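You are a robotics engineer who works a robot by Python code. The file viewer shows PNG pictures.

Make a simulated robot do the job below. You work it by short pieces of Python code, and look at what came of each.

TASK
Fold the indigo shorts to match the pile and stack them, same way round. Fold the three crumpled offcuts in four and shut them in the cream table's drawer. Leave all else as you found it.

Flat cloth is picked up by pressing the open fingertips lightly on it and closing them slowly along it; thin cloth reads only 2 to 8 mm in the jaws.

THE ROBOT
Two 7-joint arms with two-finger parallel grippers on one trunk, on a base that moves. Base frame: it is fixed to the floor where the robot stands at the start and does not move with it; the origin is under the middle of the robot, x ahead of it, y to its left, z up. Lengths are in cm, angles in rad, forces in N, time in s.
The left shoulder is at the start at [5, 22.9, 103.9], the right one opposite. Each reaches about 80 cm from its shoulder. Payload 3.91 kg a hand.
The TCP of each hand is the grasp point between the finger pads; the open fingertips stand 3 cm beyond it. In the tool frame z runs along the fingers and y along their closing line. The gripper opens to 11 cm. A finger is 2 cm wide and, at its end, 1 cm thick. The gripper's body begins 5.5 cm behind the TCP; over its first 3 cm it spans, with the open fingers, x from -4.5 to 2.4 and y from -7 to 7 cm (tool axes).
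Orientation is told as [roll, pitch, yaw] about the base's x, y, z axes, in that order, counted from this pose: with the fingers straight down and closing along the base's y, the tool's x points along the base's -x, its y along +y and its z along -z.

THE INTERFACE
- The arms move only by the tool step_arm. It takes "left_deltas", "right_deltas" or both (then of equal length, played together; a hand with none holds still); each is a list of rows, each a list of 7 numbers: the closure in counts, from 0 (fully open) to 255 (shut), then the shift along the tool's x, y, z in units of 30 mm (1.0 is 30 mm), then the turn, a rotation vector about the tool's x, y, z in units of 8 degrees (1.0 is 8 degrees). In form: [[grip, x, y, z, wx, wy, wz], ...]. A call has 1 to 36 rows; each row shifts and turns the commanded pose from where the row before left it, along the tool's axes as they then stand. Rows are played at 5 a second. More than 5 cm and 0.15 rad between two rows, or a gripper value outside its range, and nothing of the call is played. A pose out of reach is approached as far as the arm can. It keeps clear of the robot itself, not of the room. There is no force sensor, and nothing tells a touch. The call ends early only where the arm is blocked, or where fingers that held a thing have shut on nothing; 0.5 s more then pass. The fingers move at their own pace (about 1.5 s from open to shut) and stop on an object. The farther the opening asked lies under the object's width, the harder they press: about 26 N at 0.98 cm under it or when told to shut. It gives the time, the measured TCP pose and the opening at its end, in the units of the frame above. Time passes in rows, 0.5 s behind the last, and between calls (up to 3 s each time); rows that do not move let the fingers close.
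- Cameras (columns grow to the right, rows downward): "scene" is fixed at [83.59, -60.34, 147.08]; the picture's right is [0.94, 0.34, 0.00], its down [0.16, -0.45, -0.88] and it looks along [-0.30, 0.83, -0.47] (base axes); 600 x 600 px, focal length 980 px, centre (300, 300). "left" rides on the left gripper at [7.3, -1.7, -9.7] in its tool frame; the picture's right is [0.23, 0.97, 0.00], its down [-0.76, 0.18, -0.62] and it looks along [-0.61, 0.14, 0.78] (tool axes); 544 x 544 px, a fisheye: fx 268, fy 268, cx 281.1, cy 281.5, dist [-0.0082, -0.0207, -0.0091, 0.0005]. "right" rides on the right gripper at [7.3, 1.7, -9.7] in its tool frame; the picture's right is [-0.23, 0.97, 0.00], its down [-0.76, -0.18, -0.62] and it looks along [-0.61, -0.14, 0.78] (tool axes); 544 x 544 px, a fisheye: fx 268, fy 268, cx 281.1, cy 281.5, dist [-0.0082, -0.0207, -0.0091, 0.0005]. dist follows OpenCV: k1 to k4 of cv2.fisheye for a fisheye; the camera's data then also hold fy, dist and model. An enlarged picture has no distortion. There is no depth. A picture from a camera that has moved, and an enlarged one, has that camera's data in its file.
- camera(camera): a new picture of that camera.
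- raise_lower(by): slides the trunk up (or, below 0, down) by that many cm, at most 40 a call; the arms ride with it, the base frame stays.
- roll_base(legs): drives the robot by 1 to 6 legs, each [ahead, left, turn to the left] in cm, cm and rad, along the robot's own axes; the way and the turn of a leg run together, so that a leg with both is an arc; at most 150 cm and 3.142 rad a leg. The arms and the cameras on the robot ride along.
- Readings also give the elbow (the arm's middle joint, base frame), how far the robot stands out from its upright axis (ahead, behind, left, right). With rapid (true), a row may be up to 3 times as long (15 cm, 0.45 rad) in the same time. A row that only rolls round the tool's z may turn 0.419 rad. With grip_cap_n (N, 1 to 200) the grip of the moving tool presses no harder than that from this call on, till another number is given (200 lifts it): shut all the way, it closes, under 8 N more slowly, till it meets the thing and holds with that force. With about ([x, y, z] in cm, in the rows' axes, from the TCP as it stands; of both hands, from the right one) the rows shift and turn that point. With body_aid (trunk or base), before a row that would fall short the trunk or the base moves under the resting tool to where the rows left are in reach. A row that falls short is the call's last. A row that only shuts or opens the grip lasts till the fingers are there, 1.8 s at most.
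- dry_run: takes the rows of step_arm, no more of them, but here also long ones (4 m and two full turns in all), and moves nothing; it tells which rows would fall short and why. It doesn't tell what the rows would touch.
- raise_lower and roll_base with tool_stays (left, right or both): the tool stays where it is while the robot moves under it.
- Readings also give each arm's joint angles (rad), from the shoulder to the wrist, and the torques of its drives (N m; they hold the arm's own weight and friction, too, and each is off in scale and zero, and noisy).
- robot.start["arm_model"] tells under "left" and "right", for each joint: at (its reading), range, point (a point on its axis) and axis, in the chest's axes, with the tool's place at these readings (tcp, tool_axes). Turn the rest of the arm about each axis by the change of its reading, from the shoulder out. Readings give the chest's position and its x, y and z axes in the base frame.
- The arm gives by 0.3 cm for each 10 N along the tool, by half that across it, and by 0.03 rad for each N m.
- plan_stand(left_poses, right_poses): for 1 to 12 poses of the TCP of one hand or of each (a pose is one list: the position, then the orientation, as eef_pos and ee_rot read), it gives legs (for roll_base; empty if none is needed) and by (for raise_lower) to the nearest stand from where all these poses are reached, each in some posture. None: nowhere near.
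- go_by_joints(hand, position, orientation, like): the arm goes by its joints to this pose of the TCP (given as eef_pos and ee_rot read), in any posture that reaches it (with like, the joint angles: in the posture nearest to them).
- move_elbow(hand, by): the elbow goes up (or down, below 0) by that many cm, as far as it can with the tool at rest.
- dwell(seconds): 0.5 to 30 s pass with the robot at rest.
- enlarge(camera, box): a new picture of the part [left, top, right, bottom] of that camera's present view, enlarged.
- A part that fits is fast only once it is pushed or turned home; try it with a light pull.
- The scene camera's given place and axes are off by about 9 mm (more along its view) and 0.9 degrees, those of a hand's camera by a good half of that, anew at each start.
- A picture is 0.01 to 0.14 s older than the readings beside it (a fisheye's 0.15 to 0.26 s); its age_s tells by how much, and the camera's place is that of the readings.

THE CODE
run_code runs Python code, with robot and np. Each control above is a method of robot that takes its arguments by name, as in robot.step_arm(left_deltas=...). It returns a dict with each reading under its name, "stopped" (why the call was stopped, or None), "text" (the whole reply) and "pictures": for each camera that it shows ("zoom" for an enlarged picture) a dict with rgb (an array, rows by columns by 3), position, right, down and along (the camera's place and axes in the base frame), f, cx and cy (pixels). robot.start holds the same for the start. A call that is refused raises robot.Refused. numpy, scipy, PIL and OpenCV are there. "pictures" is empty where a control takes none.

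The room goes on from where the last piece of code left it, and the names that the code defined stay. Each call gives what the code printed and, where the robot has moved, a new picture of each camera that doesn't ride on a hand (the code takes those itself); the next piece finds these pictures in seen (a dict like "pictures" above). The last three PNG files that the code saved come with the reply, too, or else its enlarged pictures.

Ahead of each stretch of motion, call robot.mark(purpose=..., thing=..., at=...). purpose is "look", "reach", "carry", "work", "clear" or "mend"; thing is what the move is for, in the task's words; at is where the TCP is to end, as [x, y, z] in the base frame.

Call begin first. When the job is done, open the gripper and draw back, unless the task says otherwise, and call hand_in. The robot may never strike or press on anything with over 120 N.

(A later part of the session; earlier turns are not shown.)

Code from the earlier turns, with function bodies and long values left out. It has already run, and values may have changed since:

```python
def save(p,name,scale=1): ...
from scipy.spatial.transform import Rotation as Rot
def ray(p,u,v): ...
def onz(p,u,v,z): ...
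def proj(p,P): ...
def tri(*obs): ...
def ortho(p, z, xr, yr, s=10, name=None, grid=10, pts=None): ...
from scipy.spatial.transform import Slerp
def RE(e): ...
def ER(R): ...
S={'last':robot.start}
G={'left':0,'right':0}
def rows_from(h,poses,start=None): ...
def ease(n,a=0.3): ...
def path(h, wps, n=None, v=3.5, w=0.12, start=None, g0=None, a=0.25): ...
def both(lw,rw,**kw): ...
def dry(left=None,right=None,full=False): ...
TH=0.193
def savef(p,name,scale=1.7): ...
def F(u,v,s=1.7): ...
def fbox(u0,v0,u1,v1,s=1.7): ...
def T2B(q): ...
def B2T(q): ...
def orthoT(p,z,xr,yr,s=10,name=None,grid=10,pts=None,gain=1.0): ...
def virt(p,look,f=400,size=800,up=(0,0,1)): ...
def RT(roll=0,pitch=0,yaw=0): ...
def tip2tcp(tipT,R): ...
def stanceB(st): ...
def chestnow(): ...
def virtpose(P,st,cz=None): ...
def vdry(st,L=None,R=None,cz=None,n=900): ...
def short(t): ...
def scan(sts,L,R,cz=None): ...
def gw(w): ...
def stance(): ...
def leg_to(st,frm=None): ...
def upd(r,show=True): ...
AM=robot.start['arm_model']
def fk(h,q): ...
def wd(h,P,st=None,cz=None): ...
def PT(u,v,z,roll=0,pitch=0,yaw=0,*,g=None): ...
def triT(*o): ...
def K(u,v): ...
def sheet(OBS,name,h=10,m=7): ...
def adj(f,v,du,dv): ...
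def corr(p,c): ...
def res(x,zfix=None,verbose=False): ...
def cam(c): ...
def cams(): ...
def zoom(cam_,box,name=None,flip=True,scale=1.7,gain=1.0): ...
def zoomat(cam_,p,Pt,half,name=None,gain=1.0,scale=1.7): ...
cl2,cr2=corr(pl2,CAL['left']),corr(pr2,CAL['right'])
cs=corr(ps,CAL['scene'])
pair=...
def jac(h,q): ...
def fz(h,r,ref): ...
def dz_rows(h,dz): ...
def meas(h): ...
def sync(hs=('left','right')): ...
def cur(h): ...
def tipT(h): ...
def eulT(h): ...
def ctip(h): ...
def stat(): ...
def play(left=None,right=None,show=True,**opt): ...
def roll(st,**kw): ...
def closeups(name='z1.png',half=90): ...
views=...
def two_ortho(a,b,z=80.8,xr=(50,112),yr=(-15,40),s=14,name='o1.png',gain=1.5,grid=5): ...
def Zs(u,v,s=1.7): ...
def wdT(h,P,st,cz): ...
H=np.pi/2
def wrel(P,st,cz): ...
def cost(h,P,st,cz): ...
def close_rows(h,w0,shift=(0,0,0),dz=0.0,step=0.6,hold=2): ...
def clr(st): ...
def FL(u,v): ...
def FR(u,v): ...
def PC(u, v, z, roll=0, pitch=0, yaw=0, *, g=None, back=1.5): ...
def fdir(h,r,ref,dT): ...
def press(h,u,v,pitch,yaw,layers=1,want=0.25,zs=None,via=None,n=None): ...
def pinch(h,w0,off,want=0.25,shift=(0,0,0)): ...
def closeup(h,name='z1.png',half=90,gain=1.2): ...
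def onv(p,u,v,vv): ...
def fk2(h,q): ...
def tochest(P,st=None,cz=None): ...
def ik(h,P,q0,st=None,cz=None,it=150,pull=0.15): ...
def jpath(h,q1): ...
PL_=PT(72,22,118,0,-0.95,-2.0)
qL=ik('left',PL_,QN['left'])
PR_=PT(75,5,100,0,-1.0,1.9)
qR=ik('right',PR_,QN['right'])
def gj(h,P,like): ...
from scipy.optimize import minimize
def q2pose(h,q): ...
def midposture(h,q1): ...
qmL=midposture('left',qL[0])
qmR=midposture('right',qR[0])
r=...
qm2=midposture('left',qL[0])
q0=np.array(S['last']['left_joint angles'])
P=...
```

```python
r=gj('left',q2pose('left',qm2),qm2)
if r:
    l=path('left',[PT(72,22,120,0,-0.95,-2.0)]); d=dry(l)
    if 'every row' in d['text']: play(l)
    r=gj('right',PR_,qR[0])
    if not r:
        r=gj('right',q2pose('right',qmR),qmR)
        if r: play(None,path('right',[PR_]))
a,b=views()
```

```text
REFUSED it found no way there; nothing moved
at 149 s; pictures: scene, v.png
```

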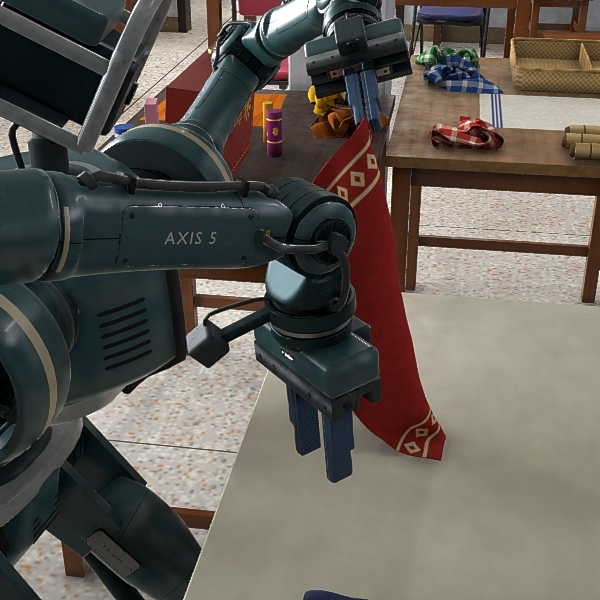

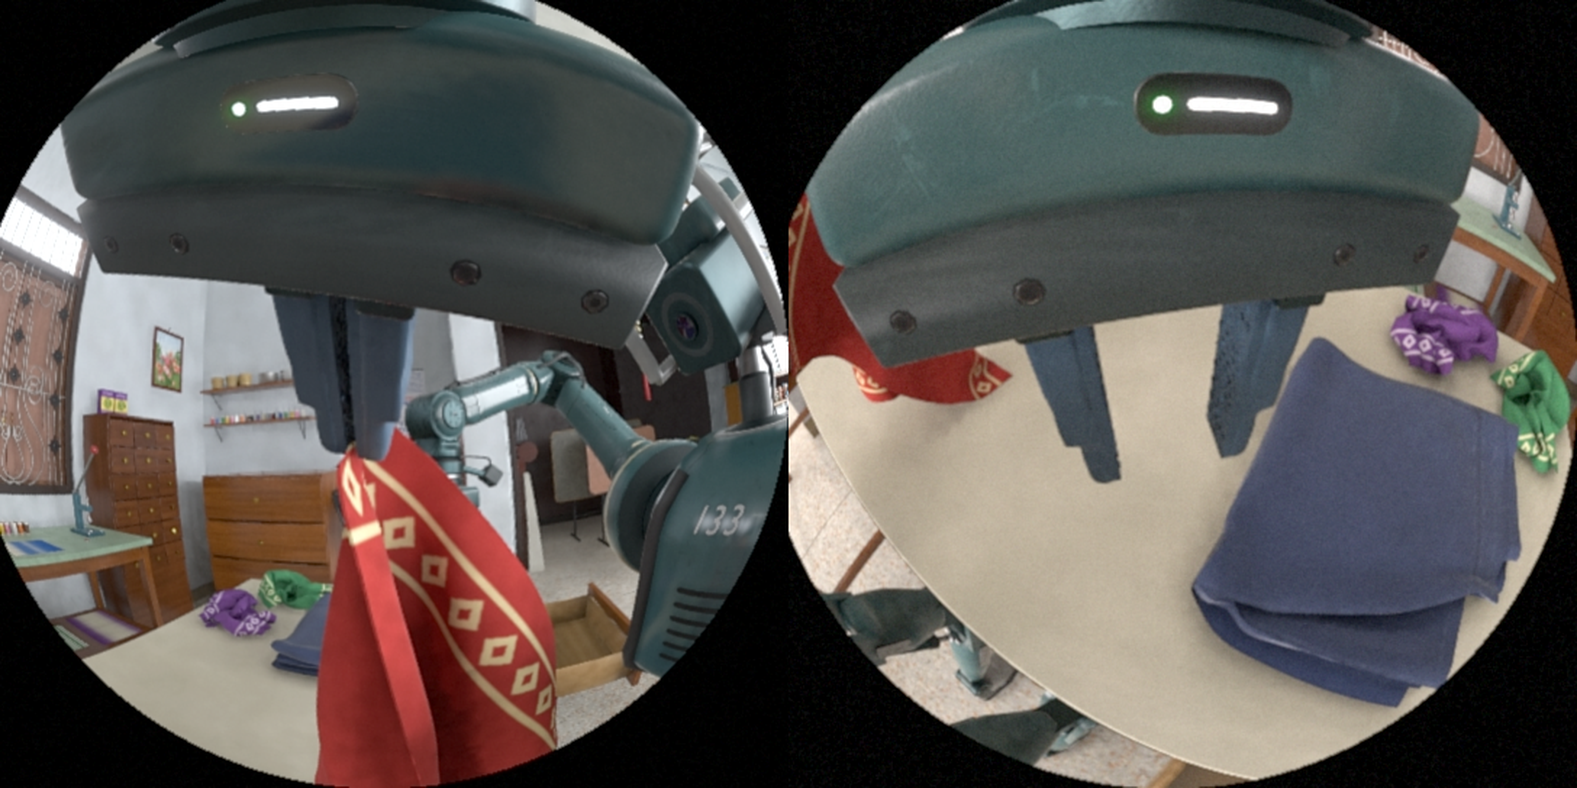

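```python
def swivel(h,q,steps=14,ds=0.15):
    q=np.array(q,float); p,R,_,_=fk2(h,q); prev=None
    for i in range(steps):
        pp,RR,pts,axs=fk2(h,q); J=np.vstack([np.cross(axs,pp-pts).T/30,axs.T]); n=np.linalg.svd(J)[2][-1]
        if prev is None:
            dz=fk2(h,q+1e-3*n)[2][3][2]-pts[3][2]; n=n*(-np.sign(dz))
        elif n@prev<0: n=-n
        prev=n; print(q.round(2),pts[3].round(1)); q=q+ds*n
        for _ in range(3):
            pp,RR,pts,axs=fk2(h,q); J=np.vstack([np.cross(axs,pp-pts).T/30,axs.T]); q=q+np.linalg.pinv(J)@np.r_[(p-pp)/30,Rot.from_matrix(R@RR.T).as_rotvec()]
swivel('left',S['last']['left_joint angles'],12,0.25); print(); swivel('right',S['last']['right_joint angles'],12,0.25)
```

```text
[ 0.13  1.86  0.63  2.16  2.7  -0.96 -0.74] [ 5.3 52.2 10.2]
[-0.01  1.82  0.8   2.16  2.63 -0.98 -0.67] [ 6.5 52.6  9. ]
[-0.17  1.79  0.98  2.16  2.58 -1.01 -0.62] [ 7.5 52.8  8.1]
[-0.33  1.77  1.16  2.16  2.54 -1.03 -0.59] [ 8.3 52.9  7.3]
[-0.49  1.76  1.34  2.16  2.51 -1.05 -0.55] [ 9.1 53.   6.6]
[-0.66  1.76  1.52  2.16  2.48 -1.07 -0.52] [ 9.8 53.   6. ]
[-0.82  1.76  1.7   2.16  2.45 -1.09 -0.5 ] [10.5 53.   5.4]
[-0.99  1.77  1.88  2.16  2.42 -1.11 -0.47] [11.2 52.9  4.8]
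[-1.15  1.78  2.06  2.16  2.39 -1.14 -0.44] [12.1 52.9  4.2]
[-1.31  1.8   2.24  2.16  2.35 -1.17 -0.4 ] [13.  52.7  3.4]
[-1.47  1.84  2.42  2.16  2.31 -1.21 -0.36] [14.3 52.4  2.5]
[-1.61  1.9   2.6   2.16  2.26 -1.26 -0.31] [15.9 52.   1.3]

[-0.41  2.44  0.76  2.08  2.33 -1.23  0.04] [ 16.2 -41.9  21.9]
[-0.53  2.36  0.91  2.08  2.24 -1.32  0.12] [ 17.7 -43.6  19.4]
[-0.65  2.3   1.07  2.08  2.16 -1.41  0.19] [ 19.2 -44.7  16.9]
[-0.79  2.26  1.23  2.08  2.1  -1.49  0.24] [ 20.6 -45.5  14.5]
[-0.94  2.24  1.4   2.08  2.05 -1.58  0.29] [ 21.9 -46.   12.1]
[-1.08  2.23  1.57  2.08  2.   -1.66  0.33] [ 23.2 -46.1   9.7]
[-1.23  2.24  1.75  2.08  1.95 -1.75  0.37] [ 24.5 -46.    7.3]
[-1.37  2.27  1.92  2.08  1.9  -1.84  0.4 ] [ 25.7 -45.5   4.8]
[-1.51  2.31  2.08  2.08  1.86 -1.94  0.44] [ 27.  -44.7   2.3]
[-1.64  2.37  2.25  2.08  1.81 -2.05  0.47] [ 28.3 -43.4  -0.4]
[-1.76  2.45  2.4   2.08  1.75 -2.17  0.5 ] [ 29.6 -41.6  -3.2]
[-1.86  2.55  2.54  2.08  1.7  -2.3   0.52] [ 30.8 -39.2  -6. ]
at 149 s; pictures: none, as the robot has not moved
```

```python
r=gj('right',PR_,qR[0])
if not r:
    r=gj('right',q2pose('right',qmR),qmR)
a,b=views()
```

```text
t 153.1 stopped None stance [28.063 14.609 -0.138] cz 103.72
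  left tip [ 61.93  25.39 116.95] off [ 0.05 -0.02  0.  ] rpy [ 0.55 -1.01 -1.96] w 0.22 elb [ 40.  66. 114.] q [ 0.13  1.86  0.63  2.16  2.7  -0.95 -0.74]
  right tip [75.02  5.01 99.98] off [0. 0. 0.] rpy [ 0.01 -1.    1.9 ] w 3.51 elb [ 56. -26. 103.] q [ 1.53  0.51 -1.22  1.24  2.39 -1.55 -1.19]
at 153 s; pictures: scene, v.png
```

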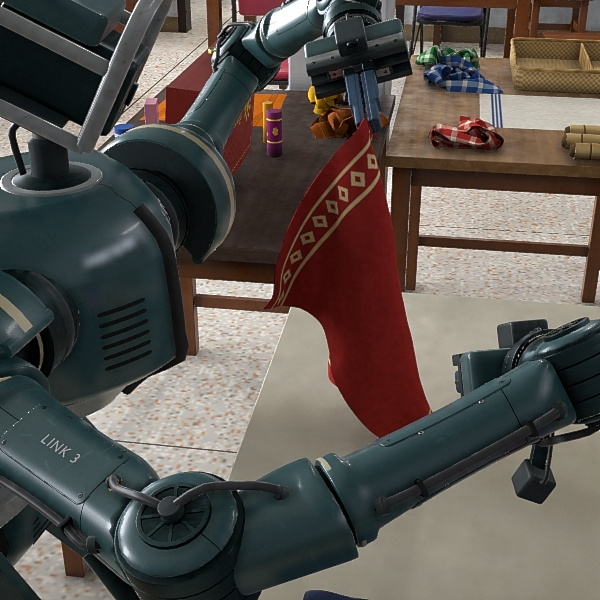

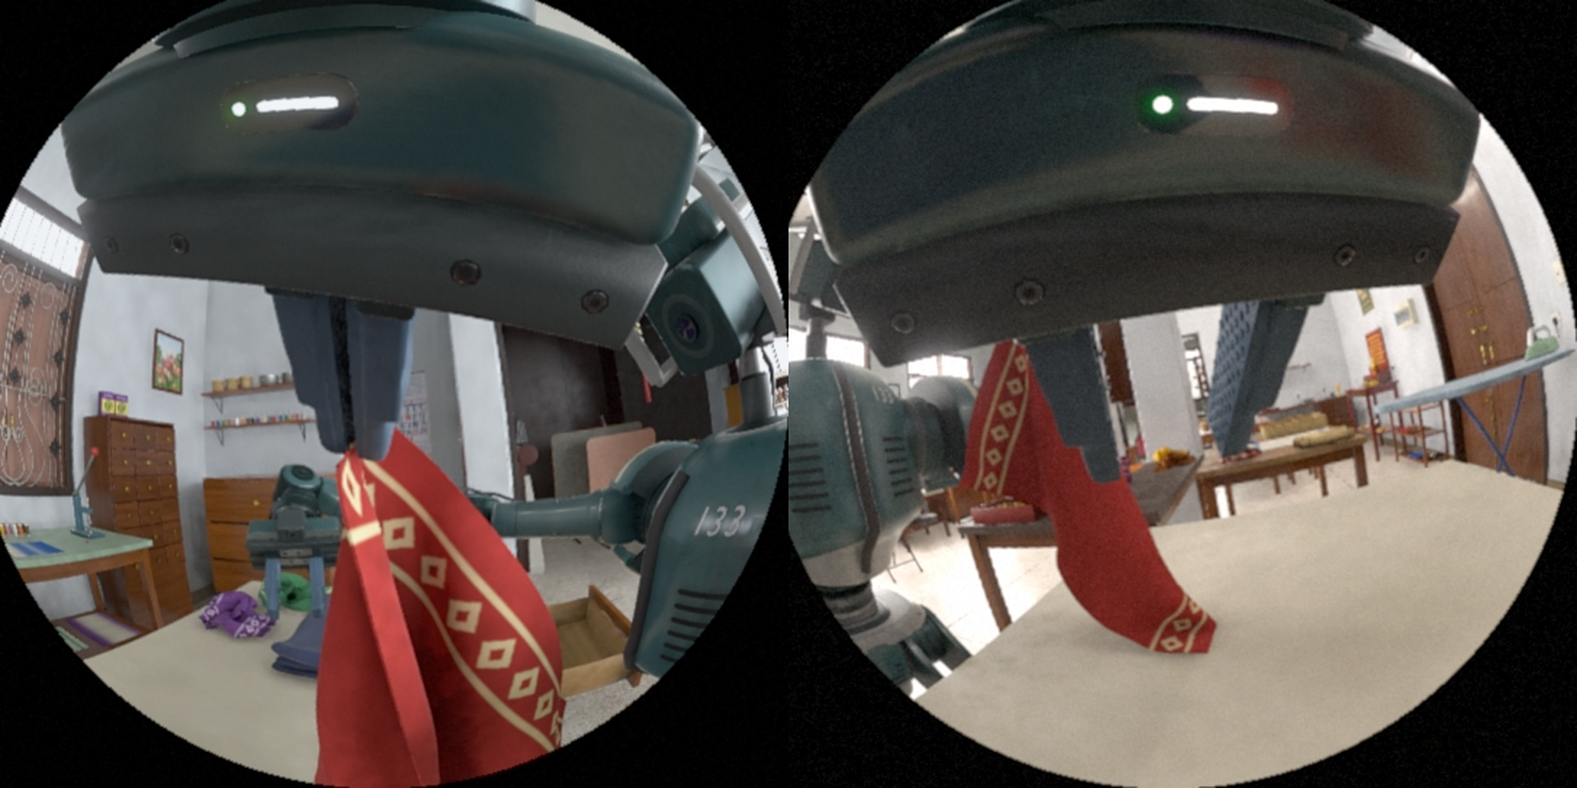

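```python
sc=cam('scene')
print('B',triT((sc,266,307),(b,*FR(972,490))))
print('dark corner',triT((cs,350,257),(cl2,*F(168,555))))
for n_,uv in dict(lidbot=(205,219),lidbot2=(165,214),boxcorner=(162,237)).items(): print(n_,[B2T(onz(cs,*uv,z_)).round(1) for z_ in(76,80)])
print('lid top', onv(cs,213,93,75),onv(cs,213,93,80))
q=np.array(S['last']['left_joint angles']); pts=fk2('left',q)[2]; print(pts[5],np.linalg.norm(pts[5]-[5,54,0]))
```

```text
B (array([51.95, 20.2 , 97.16]), [0.04, 0.04])
dark corner (array([55.87, 75.13, 78.87]), [0.15, 0.15])
lidbot [array([25.9, 94.1, 76. ]), array([28.4, 84.6, 80. ])]
lidbot2 [array([17.7, 95.3, 76. ]), array([20.6, 85.8, 80. ])]
boxcorner [array([20.2, 84.4, 76. ]), array([23. , 75.5, 80. ])]
lid top [ 33.2  75.  105.8] [ 31.9  80.  104.4]
[24.78048284 33.51338204 23.24148288] 36.757795681101896
at 153 s; pictures: none, as the robot has not moved
```

```python
e=eulT('left')
l,r_=both([PT(75,25,118.5,e[0],e[1],e[2])],[PT(63,5,100,0,-1.0,1.2,g=gw(3.6))],v=2.0)
d=dry(l,r_)
if 'every row' in d['text']:
    play(l,r_); robot.dwell(seconds=1.0); a,b=views(); sc=cam('scene')
```

```text
every row is in reach
t 155.4 stopped None stance [28.045 14.622 -0.138] cz 103.78
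  left tip [ 75.    25.02 118.51] off [-0.    0.02  0.01] rpy [ 0.55 -1.01 -1.96] w 0.22 elb [ 49.  62. 117.] q [-0.56  2.05  1.09  1.72  2.69 -1.   -0.96]
  right tip [62.95  4.98 99.96] off [-0.05 -0.02 -0.04] rpy [-0.01 -1.    1.21] w 3.51 elb [ 41. -38. 105.] q [ 1.63  1.11 -1.31  2.33  1.91 -0.78 -0.13]
at 159 s; pictures: scene, v.png
```

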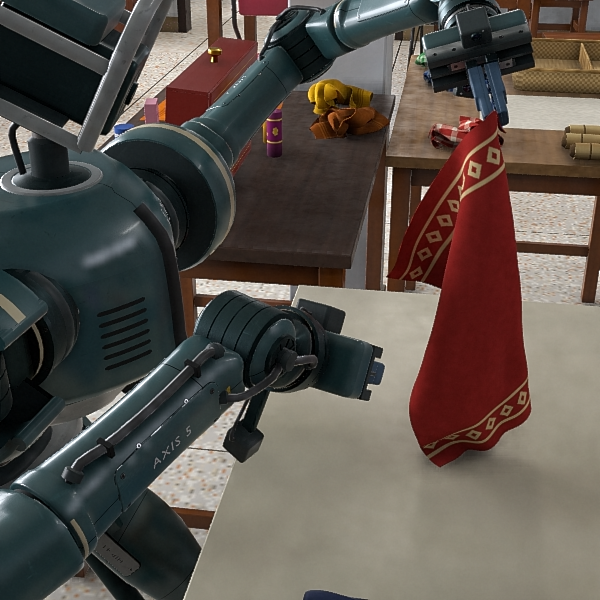

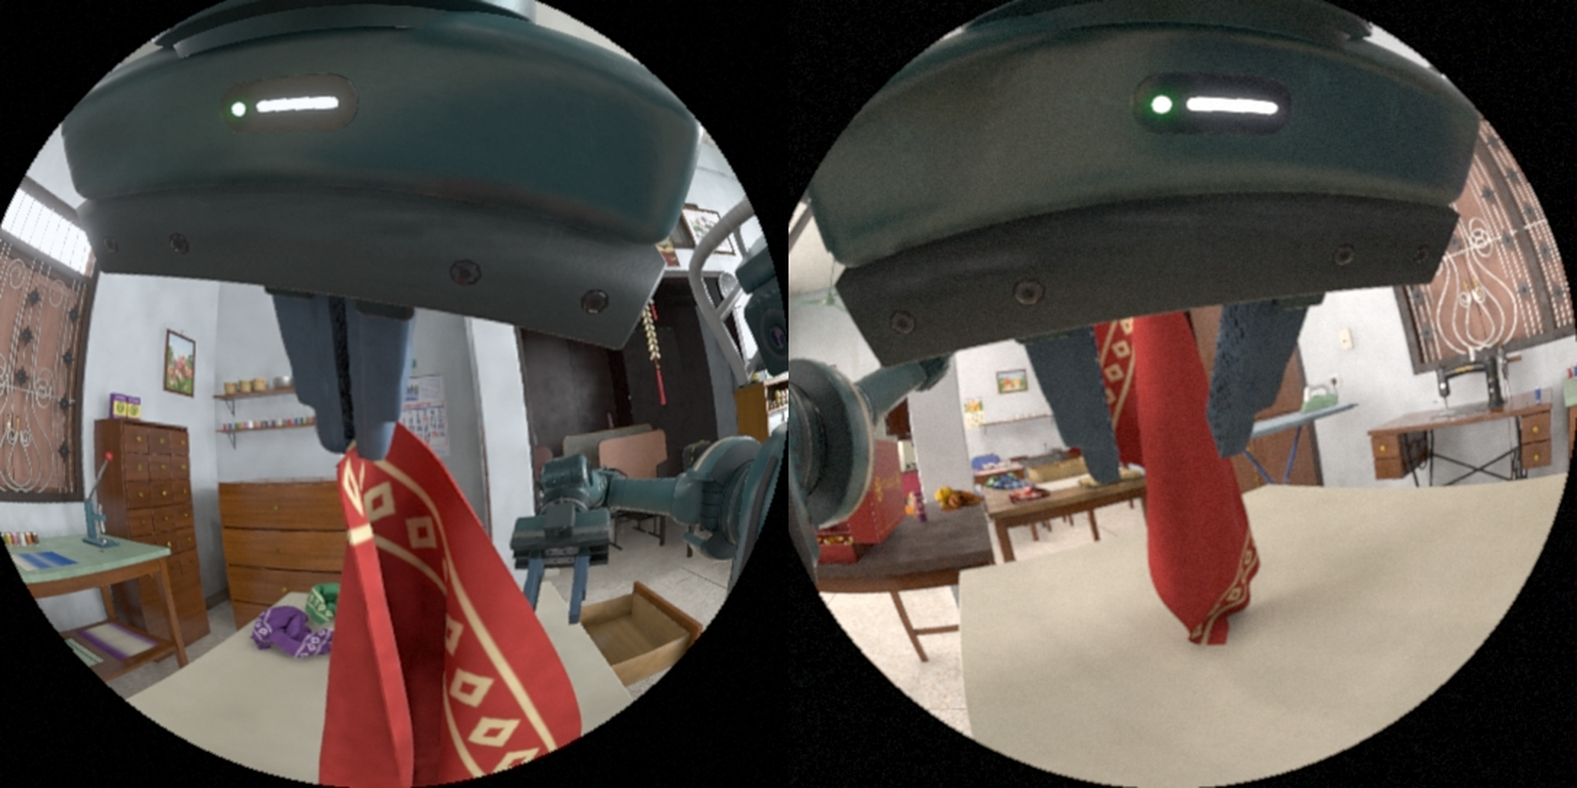

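```python
z_s=zoom('scene',[360,100,560,300],'z1.png',gain=1.4)
z_r=zoom('right',fbox(240,310,420,490,1.45),'z2.png',gain=1.6)
savef(a,'z3.png')
```

```text
at 160 s; pictures: z1.png, z2.png, z3.png
```

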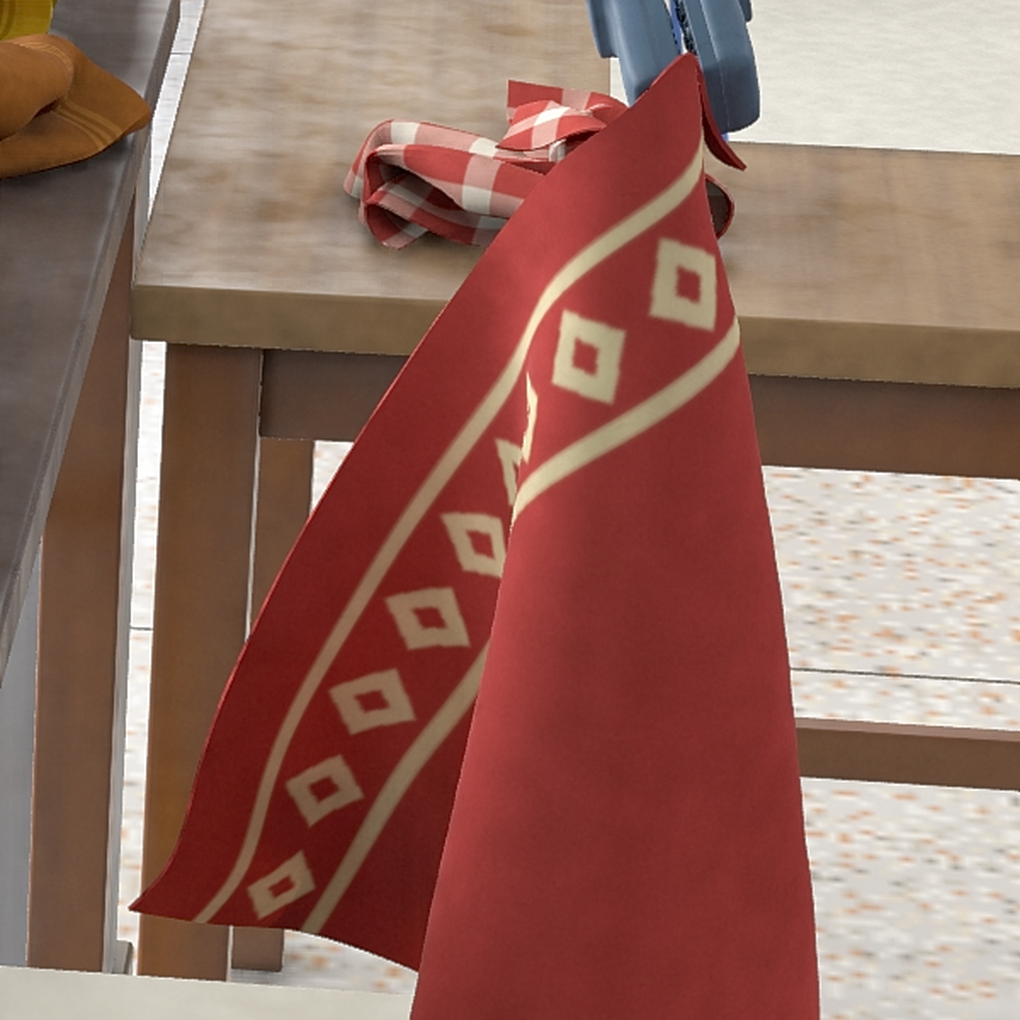

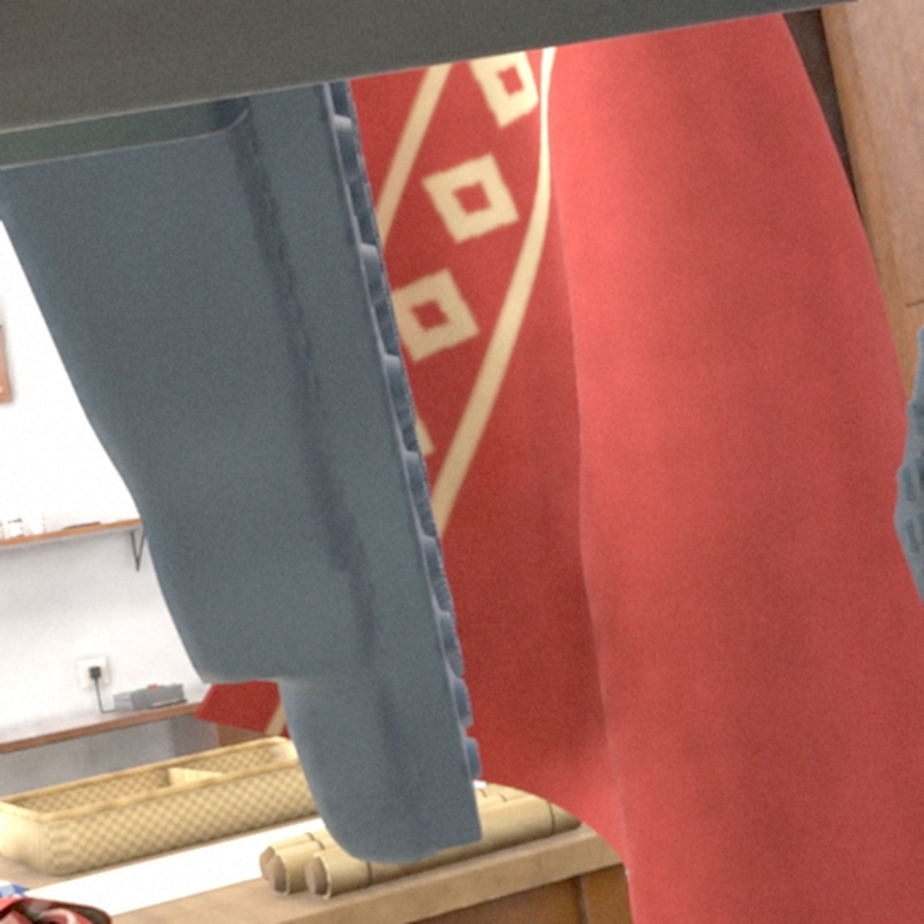

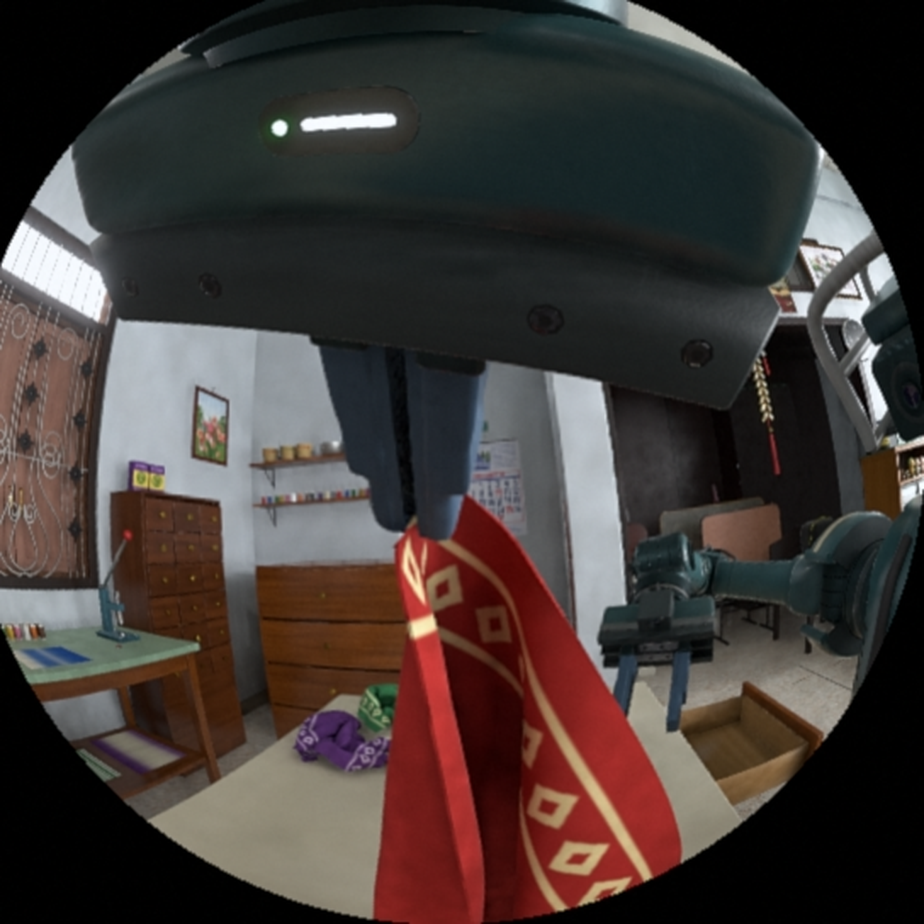

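```python
B_,e_=triT((z_s,*Zs(128,908)),(z_r,*F(195,716))); print('B',B_,e_)
print('stripe end',triT((z_s,*Zs(203,920)),(z_r,*F(271,733))))
print('d4',triT((z_s,*Zs(428,619)),(z_r,*F(431,315))), 'd5',triT((z_s,*Zs(480,545)),(z_r,*F(470,198))))
print('d4 L',triT((z_s,*Zs(428,619)),(a,*F(579,857))), 'd5 L',triT((z_s,*Zs(480,545)),(a,*F(550,805))))
```

```text
B [64.31 26.19 99.08] [0.38, 0.38]
stripe end (array([65.92, 27.41, 98.37]), [0.43, 0.43])
d4 (array([ 70.48,  27.63, 105.87]), [0.36, 0.36]) d5 (array([ 71.42,  26.78, 108.  ]), [0.4, 0.4])
d4 L (array([ 70.57,  26.6 , 106.06]), [0.19, 0.19]) d5 L (array([ 71.57,  25.65, 108.19]), [0.16, 0.16])
at 160 s; pictures: none, as the robot has not moved
```

```python
def along(P,d): return (P[0]+P[1].apply([0,0,d]),P[1],P[2])
for yaw,pt in((0.6,-1.25),(0.75,-1.25),(0.75,-1.1),(0.9,-1.1)):
    Pg=PC(65.35,27.0,99.6,0,pt,yaw,g=gw(4.2),back=0.9); Pp=along(Pg,-5.5)
    r_=path('right',[Pp]); r2=path('right',[Pg],start=Pp[:2],n=4)
    t=robot.dry_run(right_deltas=rows_from('right',r_+r2))['text']; print(yaw,pt,short(t))
```

```text
0.6 -1.25 every row is in reach
0.75 -1.25 every row is in reach
0.75 -1.1 every row is in reach
0.9 -1.1 every row is in reach
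at 160 s; pictures: scene
```

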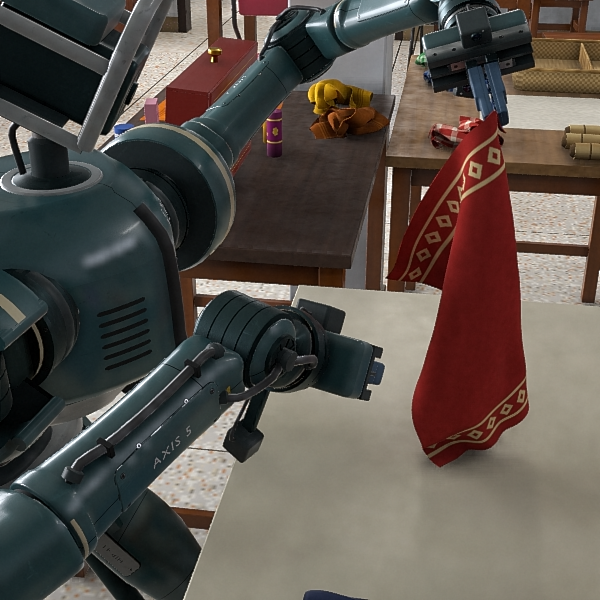

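```python
Pg=PC(65.35,27.0,99.6,0,-1.2,0.72,g=gw(4.2),back=0.9); Pp=along(Pg,-5.5)
robot.mark(purpose='reach',thing='the red offcut: the next corner',at=list(Pg[0]))
play(None,path('right',[Pp],v=2.8))
b=cam('right'); z_r=zoomat('right',b,B_,70,'z2.png',gain=1.5); z_s=zoom('scene',[330,200,470,340],'z1.png',gain=1.4)
```

```text
t 162.0 stopped None stance [28.053 14.611 -0.138] cz 103.77
  left tip [ 74.99  24.99 118.52] off [-0.01 -0.01  0.02] rpy [ 0.55 -1.01 -1.96] w 0.22 elb [ 49.  62. 117.] q [-0.55  2.05  1.09  1.72  2.69 -1.   -0.96]
  right tip [ 62.07  24.15 101.28] off [-0.05 -0.02  0.01] rpy [-0.   -1.2   0.72] w 4.11 elb [ 60. -16. 108.] q [ 1.72  0.18 -1.43  2.39  0.6  -1.38  1.49]
at 163 s; pictures: scene, z2.png, z1.png
```

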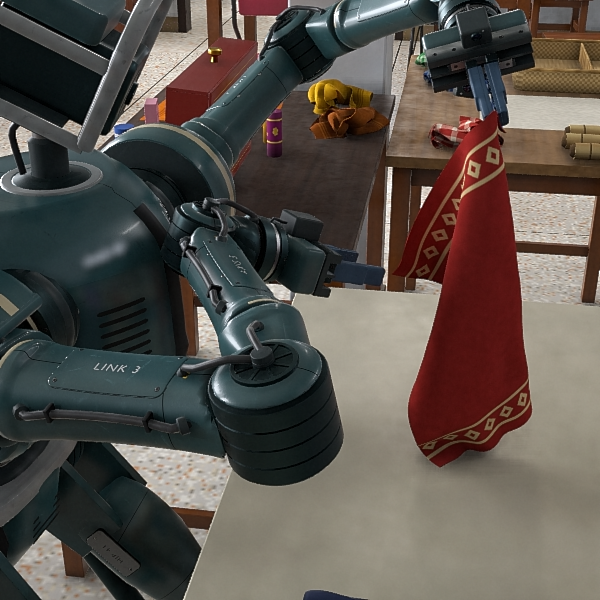

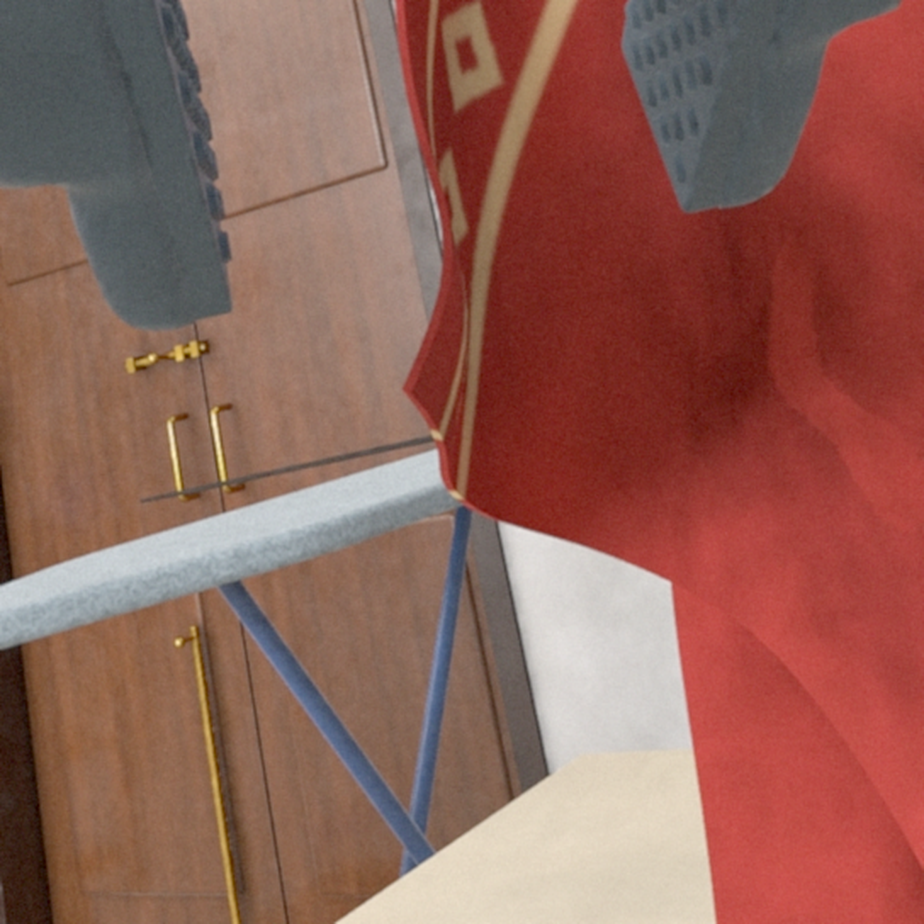

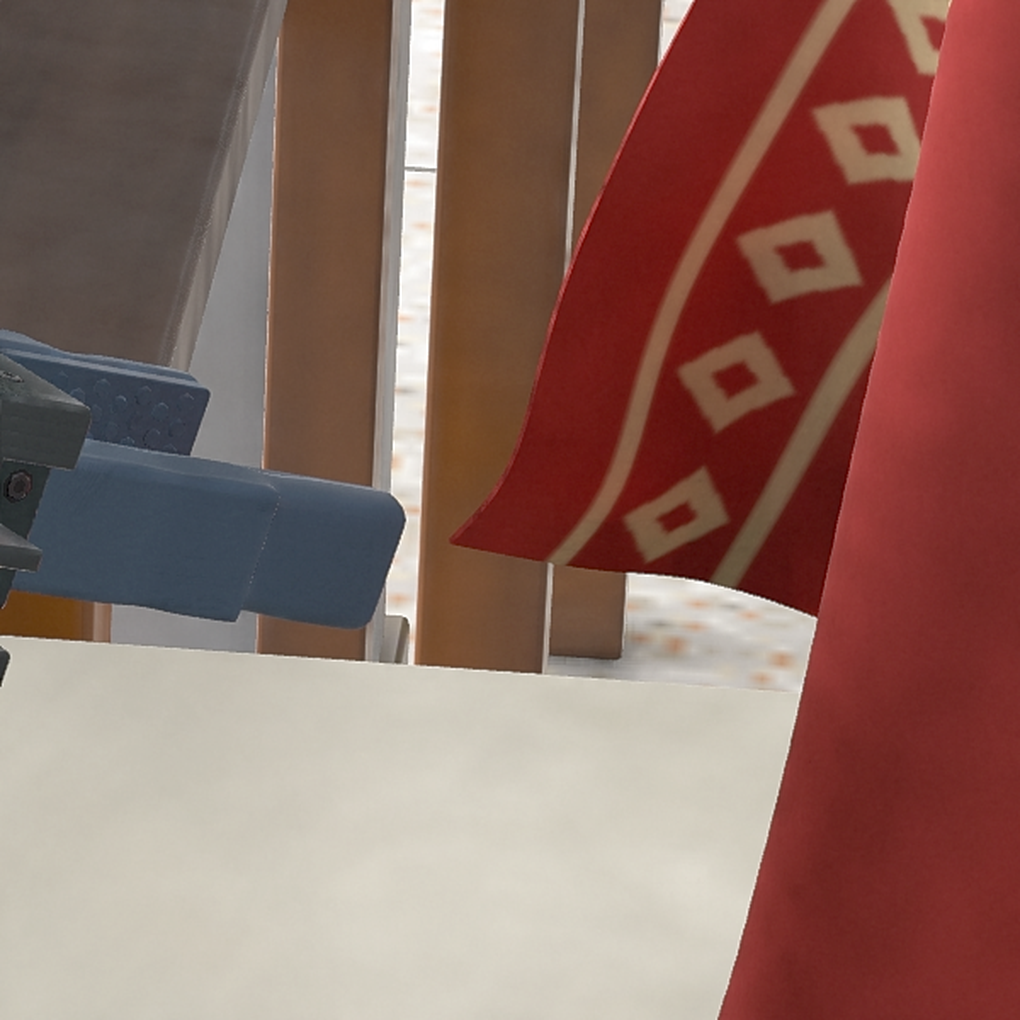

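```python
p,R=meas('right')
for xx in(-1,1): print(proj(z_s,p+R.apply([xx,-3.0,3]))*1.7, proj(z_s,p+R.apply([xx,2.05,3]))*1.7)
B_,e_=triT((z_s,*Zs(449,541)),(z_r,*F(403,390))); print('B',B_,e_)
S1,e_=triT((z_s,*Zs(558,565)),(z_r,*F(437,437))); print(S1,e_)
S2,e_=triT((z_s,*Zs(722,584)),(z_r,*F(458,497))); print(S2,e_)
print('in tool',[R.inv().apply(T2B(x)-p).round(2) for x in(B_,S1,S2)])
```

```text
[368.97010063 479.684039  ] [175.00603935 362.28563166]
[325.08981017 603.10905491] [133.51162695 482.00923951]
B [65.21 27.4  99.08] [0.27, 0.27]
[66.91 28.32 98.37] [0.29, 0.29]
[69.51 30.12 97.36] [0.27, 0.27]
in tool [array([0.42, 0.4 , 7.99]), array([ 0.4 , -0.03, 10.01]), array([ 0.21, -0.37, 13.3 ])]
at 163 s; pictures: none, as the robot has not moved
```

```python
B_,e_=triT((z_s,*Zs(449-37,541-26)),(z_r,*F(403,390))); print('B',B_,e_)
S1,e_=triT((z_s,*Zs(558-37,565-26)),(z_r,*F(437,437))); print(S1,e_)
bt=R.inv().apply(T2B(B_)-p); print(bt)
# corner 2.2 cm inside the fingertips, 0.8 cm toward the lower edge of the pads
pg=T2B(B_)-R.apply([0.8,0.2,0.8]); print(B2T(pg+R.apply([0,0,3])))
r_=path('right',[(pg,R,None)],n=5); d=dry(None,r_)
if 'every row' in d['text']:
    play(None,r_,show=False); play(None,close_rows('right',4.2,step=1.1,hold=3)); closeup('right','z2.png',half=70,gain=1.5); zoom('scene',[330,200,470,340],'z1.png',gain=1.4)
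```

```text
B [64.69 27.17 99.31] [0.01, 0.01]
[66.38 28.07 98.63] [0.03, 0.03]
[0.40232025 0.56287316 7.39979451]
[66.58681244 28.55553051 99.26093077]
every row is in reach
t 171.4 stopped None stance [28.067 14.628 -0.138] cz 103.81
  left tip [ 75.    25.01 118.51] off [0.   0.01 0.01] rpy [ 0.55 -1.01 -1.96] w 0.22 elb [ 49.  62. 117.] q [-0.56  2.05  1.08  1.73  2.69 -1.   -0.96]
  right tip [66.53 28.56 99.2 ] off [-0.05  0.01 -0.04] rpy [-0.   -1.2   0.72] w 0.22 elb [ 60. -14. 107.] q [ 1.67  0.08 -1.51  2.17  0.51 -1.26  1.44]
at 171 s; pictures: scene, z2.png, z1.png
```

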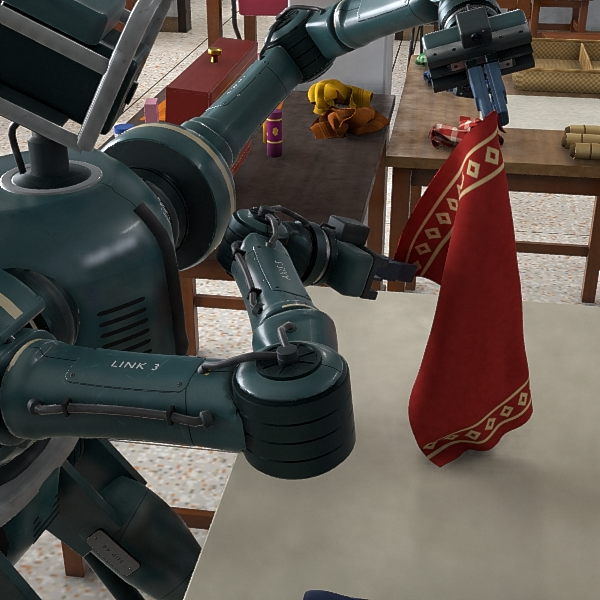

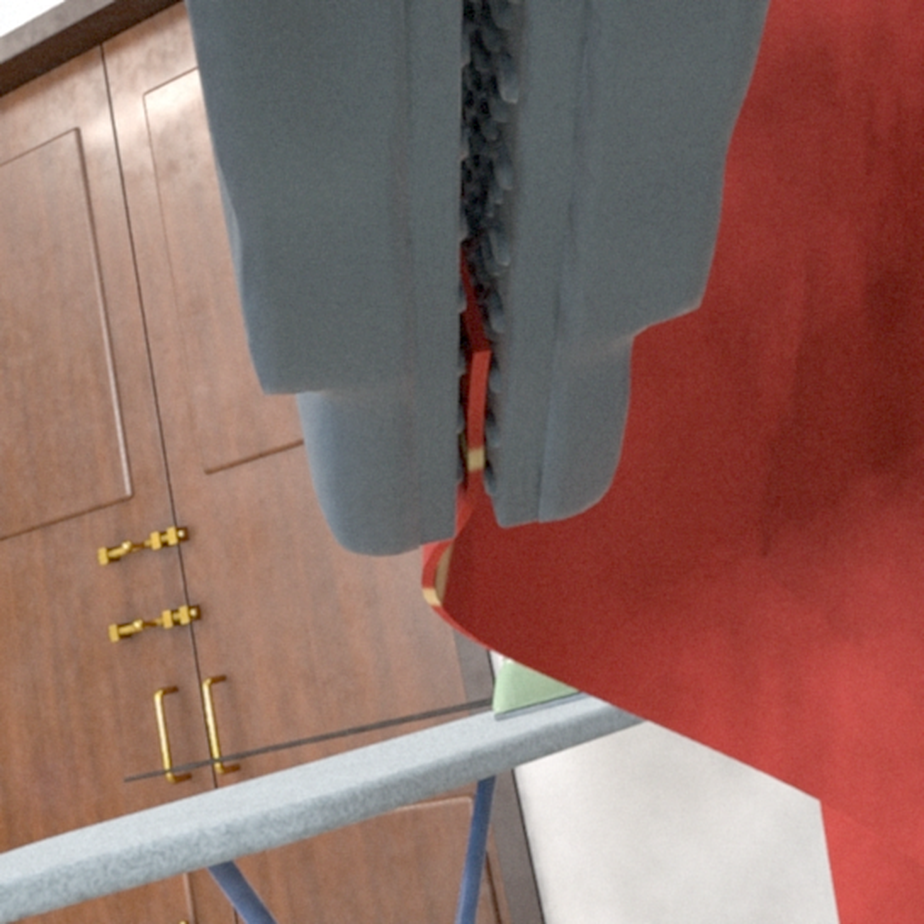

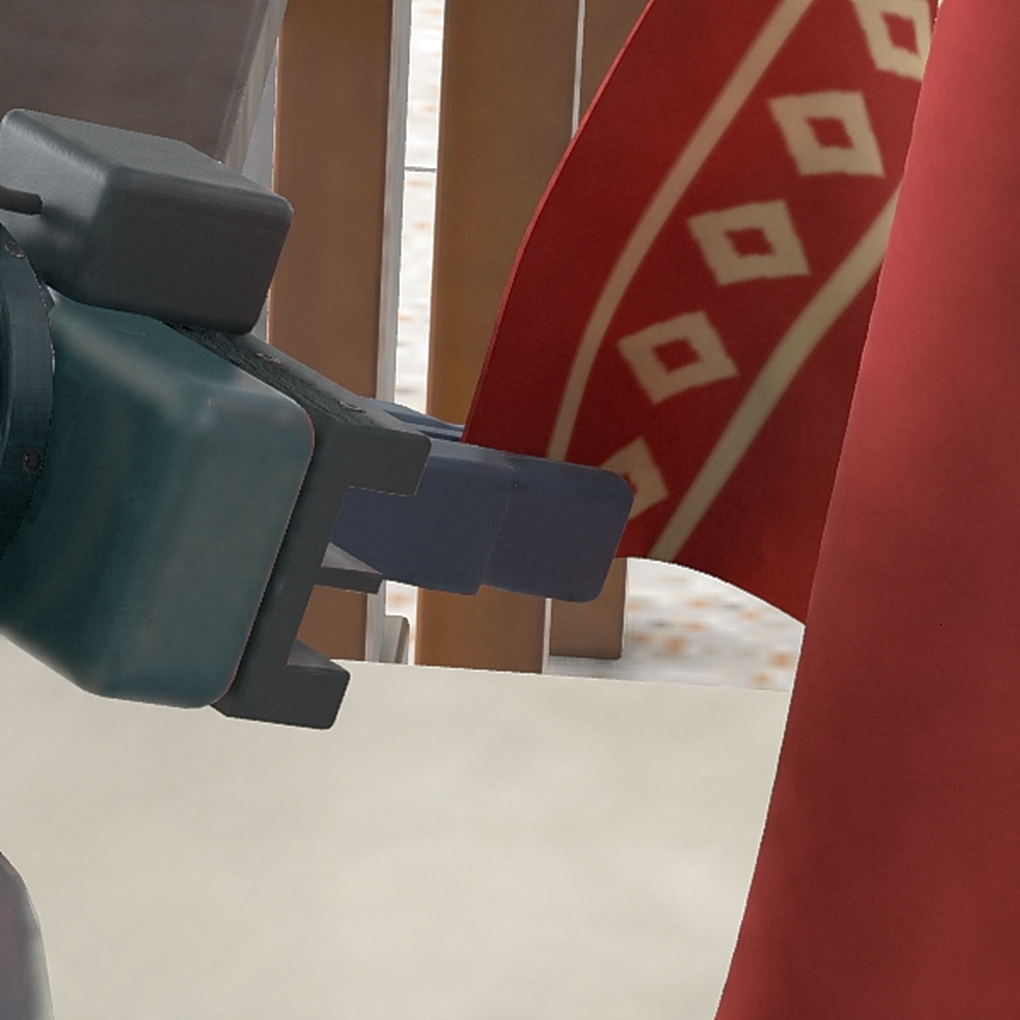

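```python
PP=-0.65
def pairP(u,z,vc=22,wd_=22,ro=0.0,pp=PP,g=None):
    # both hands at one height, jaws closing along u; ro>0 leans the wrists toward +u
    return PT(u,vc+wd_/2,z,-ro,pp,-H,g=g),PT(u,vc-wd_/2,z,ro,pp,H,g=g)
def tipof(P): return B2T(P[0]+3*P[1].apply([0,0,1]))
print([B2T(P[1].apply([0,0,1])).round(2) for P in pairP(60,100,ro=0.3)])
P0=pairP(62,120)
l=path('left',[PT(69,30,120,0.25,-0.85,-1.75),P0[0]],n=18); r_=path('right',[PT(62.5,17,106,0,-0.95,1.15),P0[1]],n=18)
print([round(float(np.linalg.norm(tipof(x)-tipof(y))),1) for x,y in zip(l,r_)])
seq=[pairP(58,114),pairP(68,106),pairP(79,97),pairP(70,92),pairP(60,82)]
dry(l+[s[0] for s in seq],r_+[s[1] for s in seq]);
```

```text
[array([-0.3 , -0.58, -0.76]), array([-0.3 ,  0.58, -0.76])]
[21.2, 20.9, 20.6, 20.3, 20.2, 20.1, 20.2, 20.2, 20.2, 20.1, 20.1, 20.3, 20.5, 20.9, 21.3, 21.6, 21.9, 22.0]
Traceback (most recent call last):
  File "code81", line 12, in <module>
    dry(l+[s[0] for s in seq],r_+[s[1] for s in seq]);
    ~~~^^^^^^^^^^^^^^^^^^^^^^^^^^^^^^^^^^^^^^^^^^^^^^
  File "code5", line 47, in dry
    kw[h+'_deltas']=rows_from(h,ps_)
                    ~~~~~~~~~^^^^^^^
  File "code5", line 21, in rows_from
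    out.append([float(np.clip(g,0,255))]+[float(x) for x in d]+[float(x) for x in w]); p,R=np.array(q,float),Q
                      ~~~~~~~^^^^^^^^^
TypeError: '>=' not supported between instances of 'NoneType' and 'int'
at 171 s; pictures: none, as the robot has not moved
```

```python
def rows_from(h,poses,start=None):
    p,R=start if start else cur(h); out=[]; gl=G[h]
    for q,Q,g in poses:
        g=gl if g is None else g; gl=g
        d=R.inv().apply(np.array(q)-p)/3.0; w=(R.inv()*Q).as_rotvec()/np.radians(8)
        out.append([float(np.clip(g,0,255))]+[float(x) for x in d]+[float(x) for x in w]); p,R=np.array(q,float),Q
    return out
def ok(left=None,right=None):
    return 'every row' in dry(left,right)['text']
ok(l+[s[0] for s in seq],r_+[s[1] for s in seq])
```

```text
every row is in reach
at 171 s; pictures: scene
```

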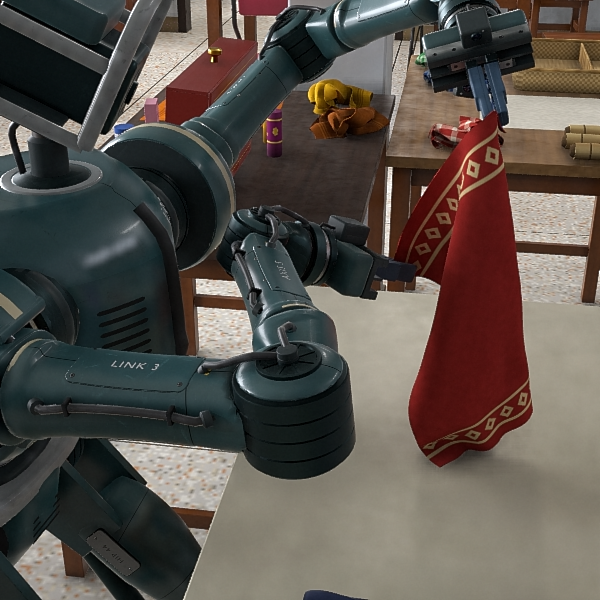

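```python
robot.mark(purpose='work',thing='the red offcut: spread it between the hands',at=list(P0[1][0]))
play(l,r_); a,b=views(); sc=cam('scene')
```

```text
t 175.5 stopped None stance [28.061 14.599 -0.138] cz 103.71
  left tip [ 61.99  32.98 119.97] off [-0.01 -0.02 -0.03] rpy [-0.   -0.66 -1.57] w 0.22 elb [ 44.  62. 119.] q [-0.23  2.05  1.05  1.69  2.7  -1.67 -0.6 ]
  right tip [ 61.94  10.97 119.93] off [-0.06 -0.03 -0.07] rpy [-0.01 -0.65  1.57] w 0.22 elb [ 53. -24. 118.] q [ 2.06  0.44 -1.08  1.52  2.29 -1.6  -0.26]
at 176 s; pictures: scene, v.png
```

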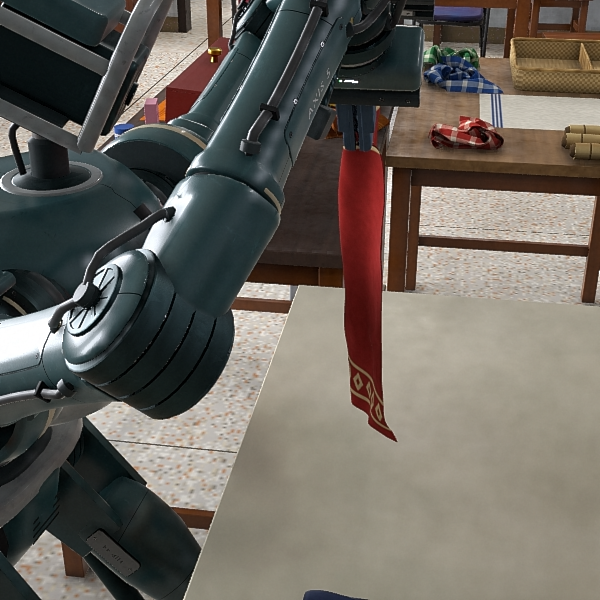

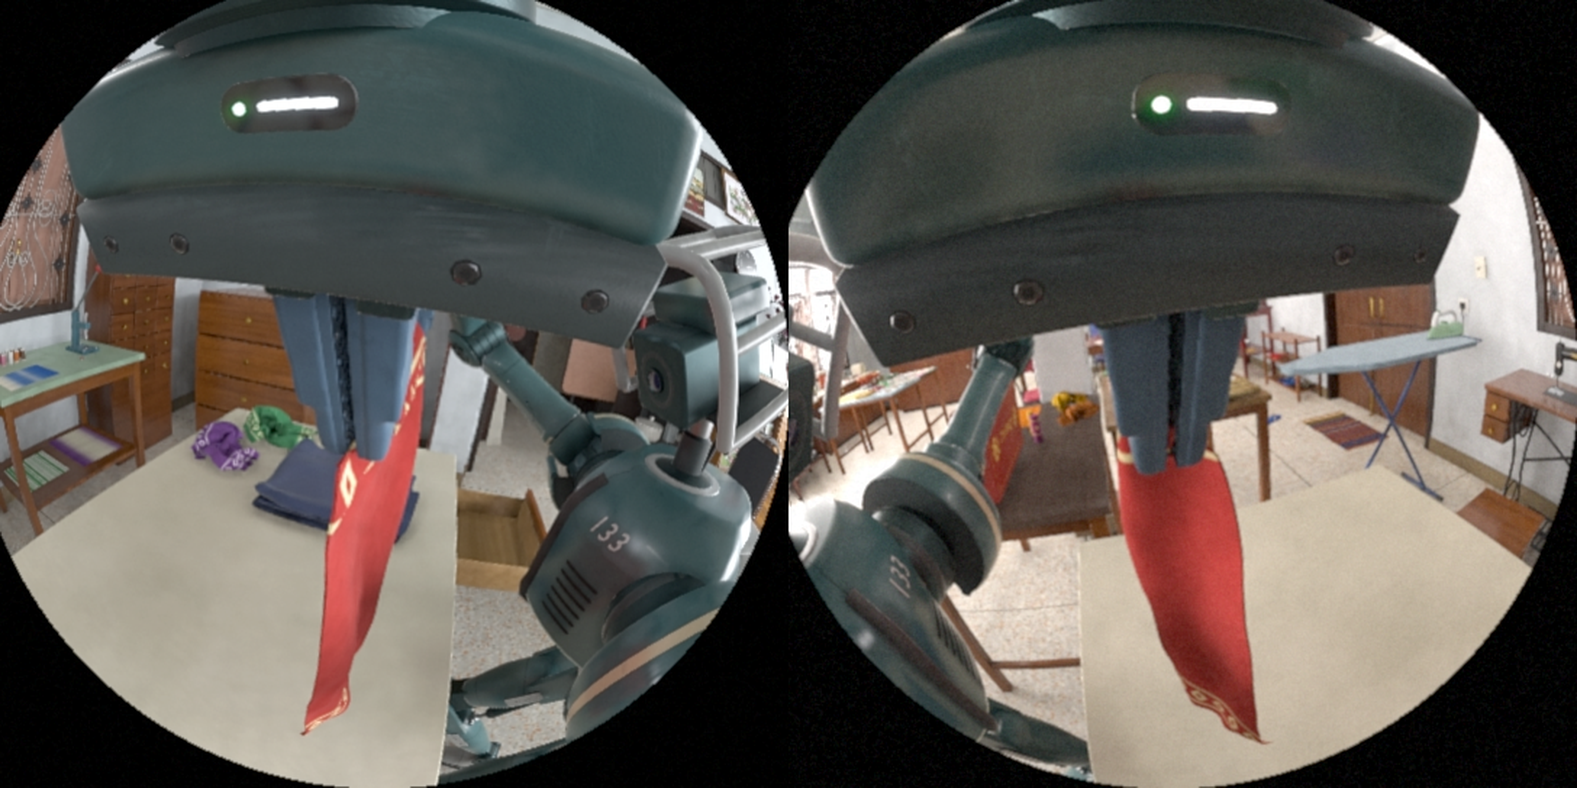

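```python
print('right low',triT((sc,398-3,442-2),(b,*FR(1272,742))))
print('left low',onv(a,*FL(303,735),34),onv(a,*FL(303,735),35), triT((a,*FL(303,735)),(sc,352,390)))
z_s=zoom('scene',[270,130,490,450],'z1.png',gain=1.4)
zl=zoom('left',fbox(250,290,490,530,1.45),gain=1.4); zr=zoom('right',fbox(260,290,500,530,1.45),gain=1.4); pair(zl,zr,'z2.png')
```

```text
right low (array([67.14,  9.35, 88.4 ]), [0.27, 0.27])
left low [63.1 34.  91.9] [62.8 35.  94.7] (array([62.58, 30.02, 81.25]), [1.67, 1.67])
at 176 s; pictures: z1.png, z2.png
```

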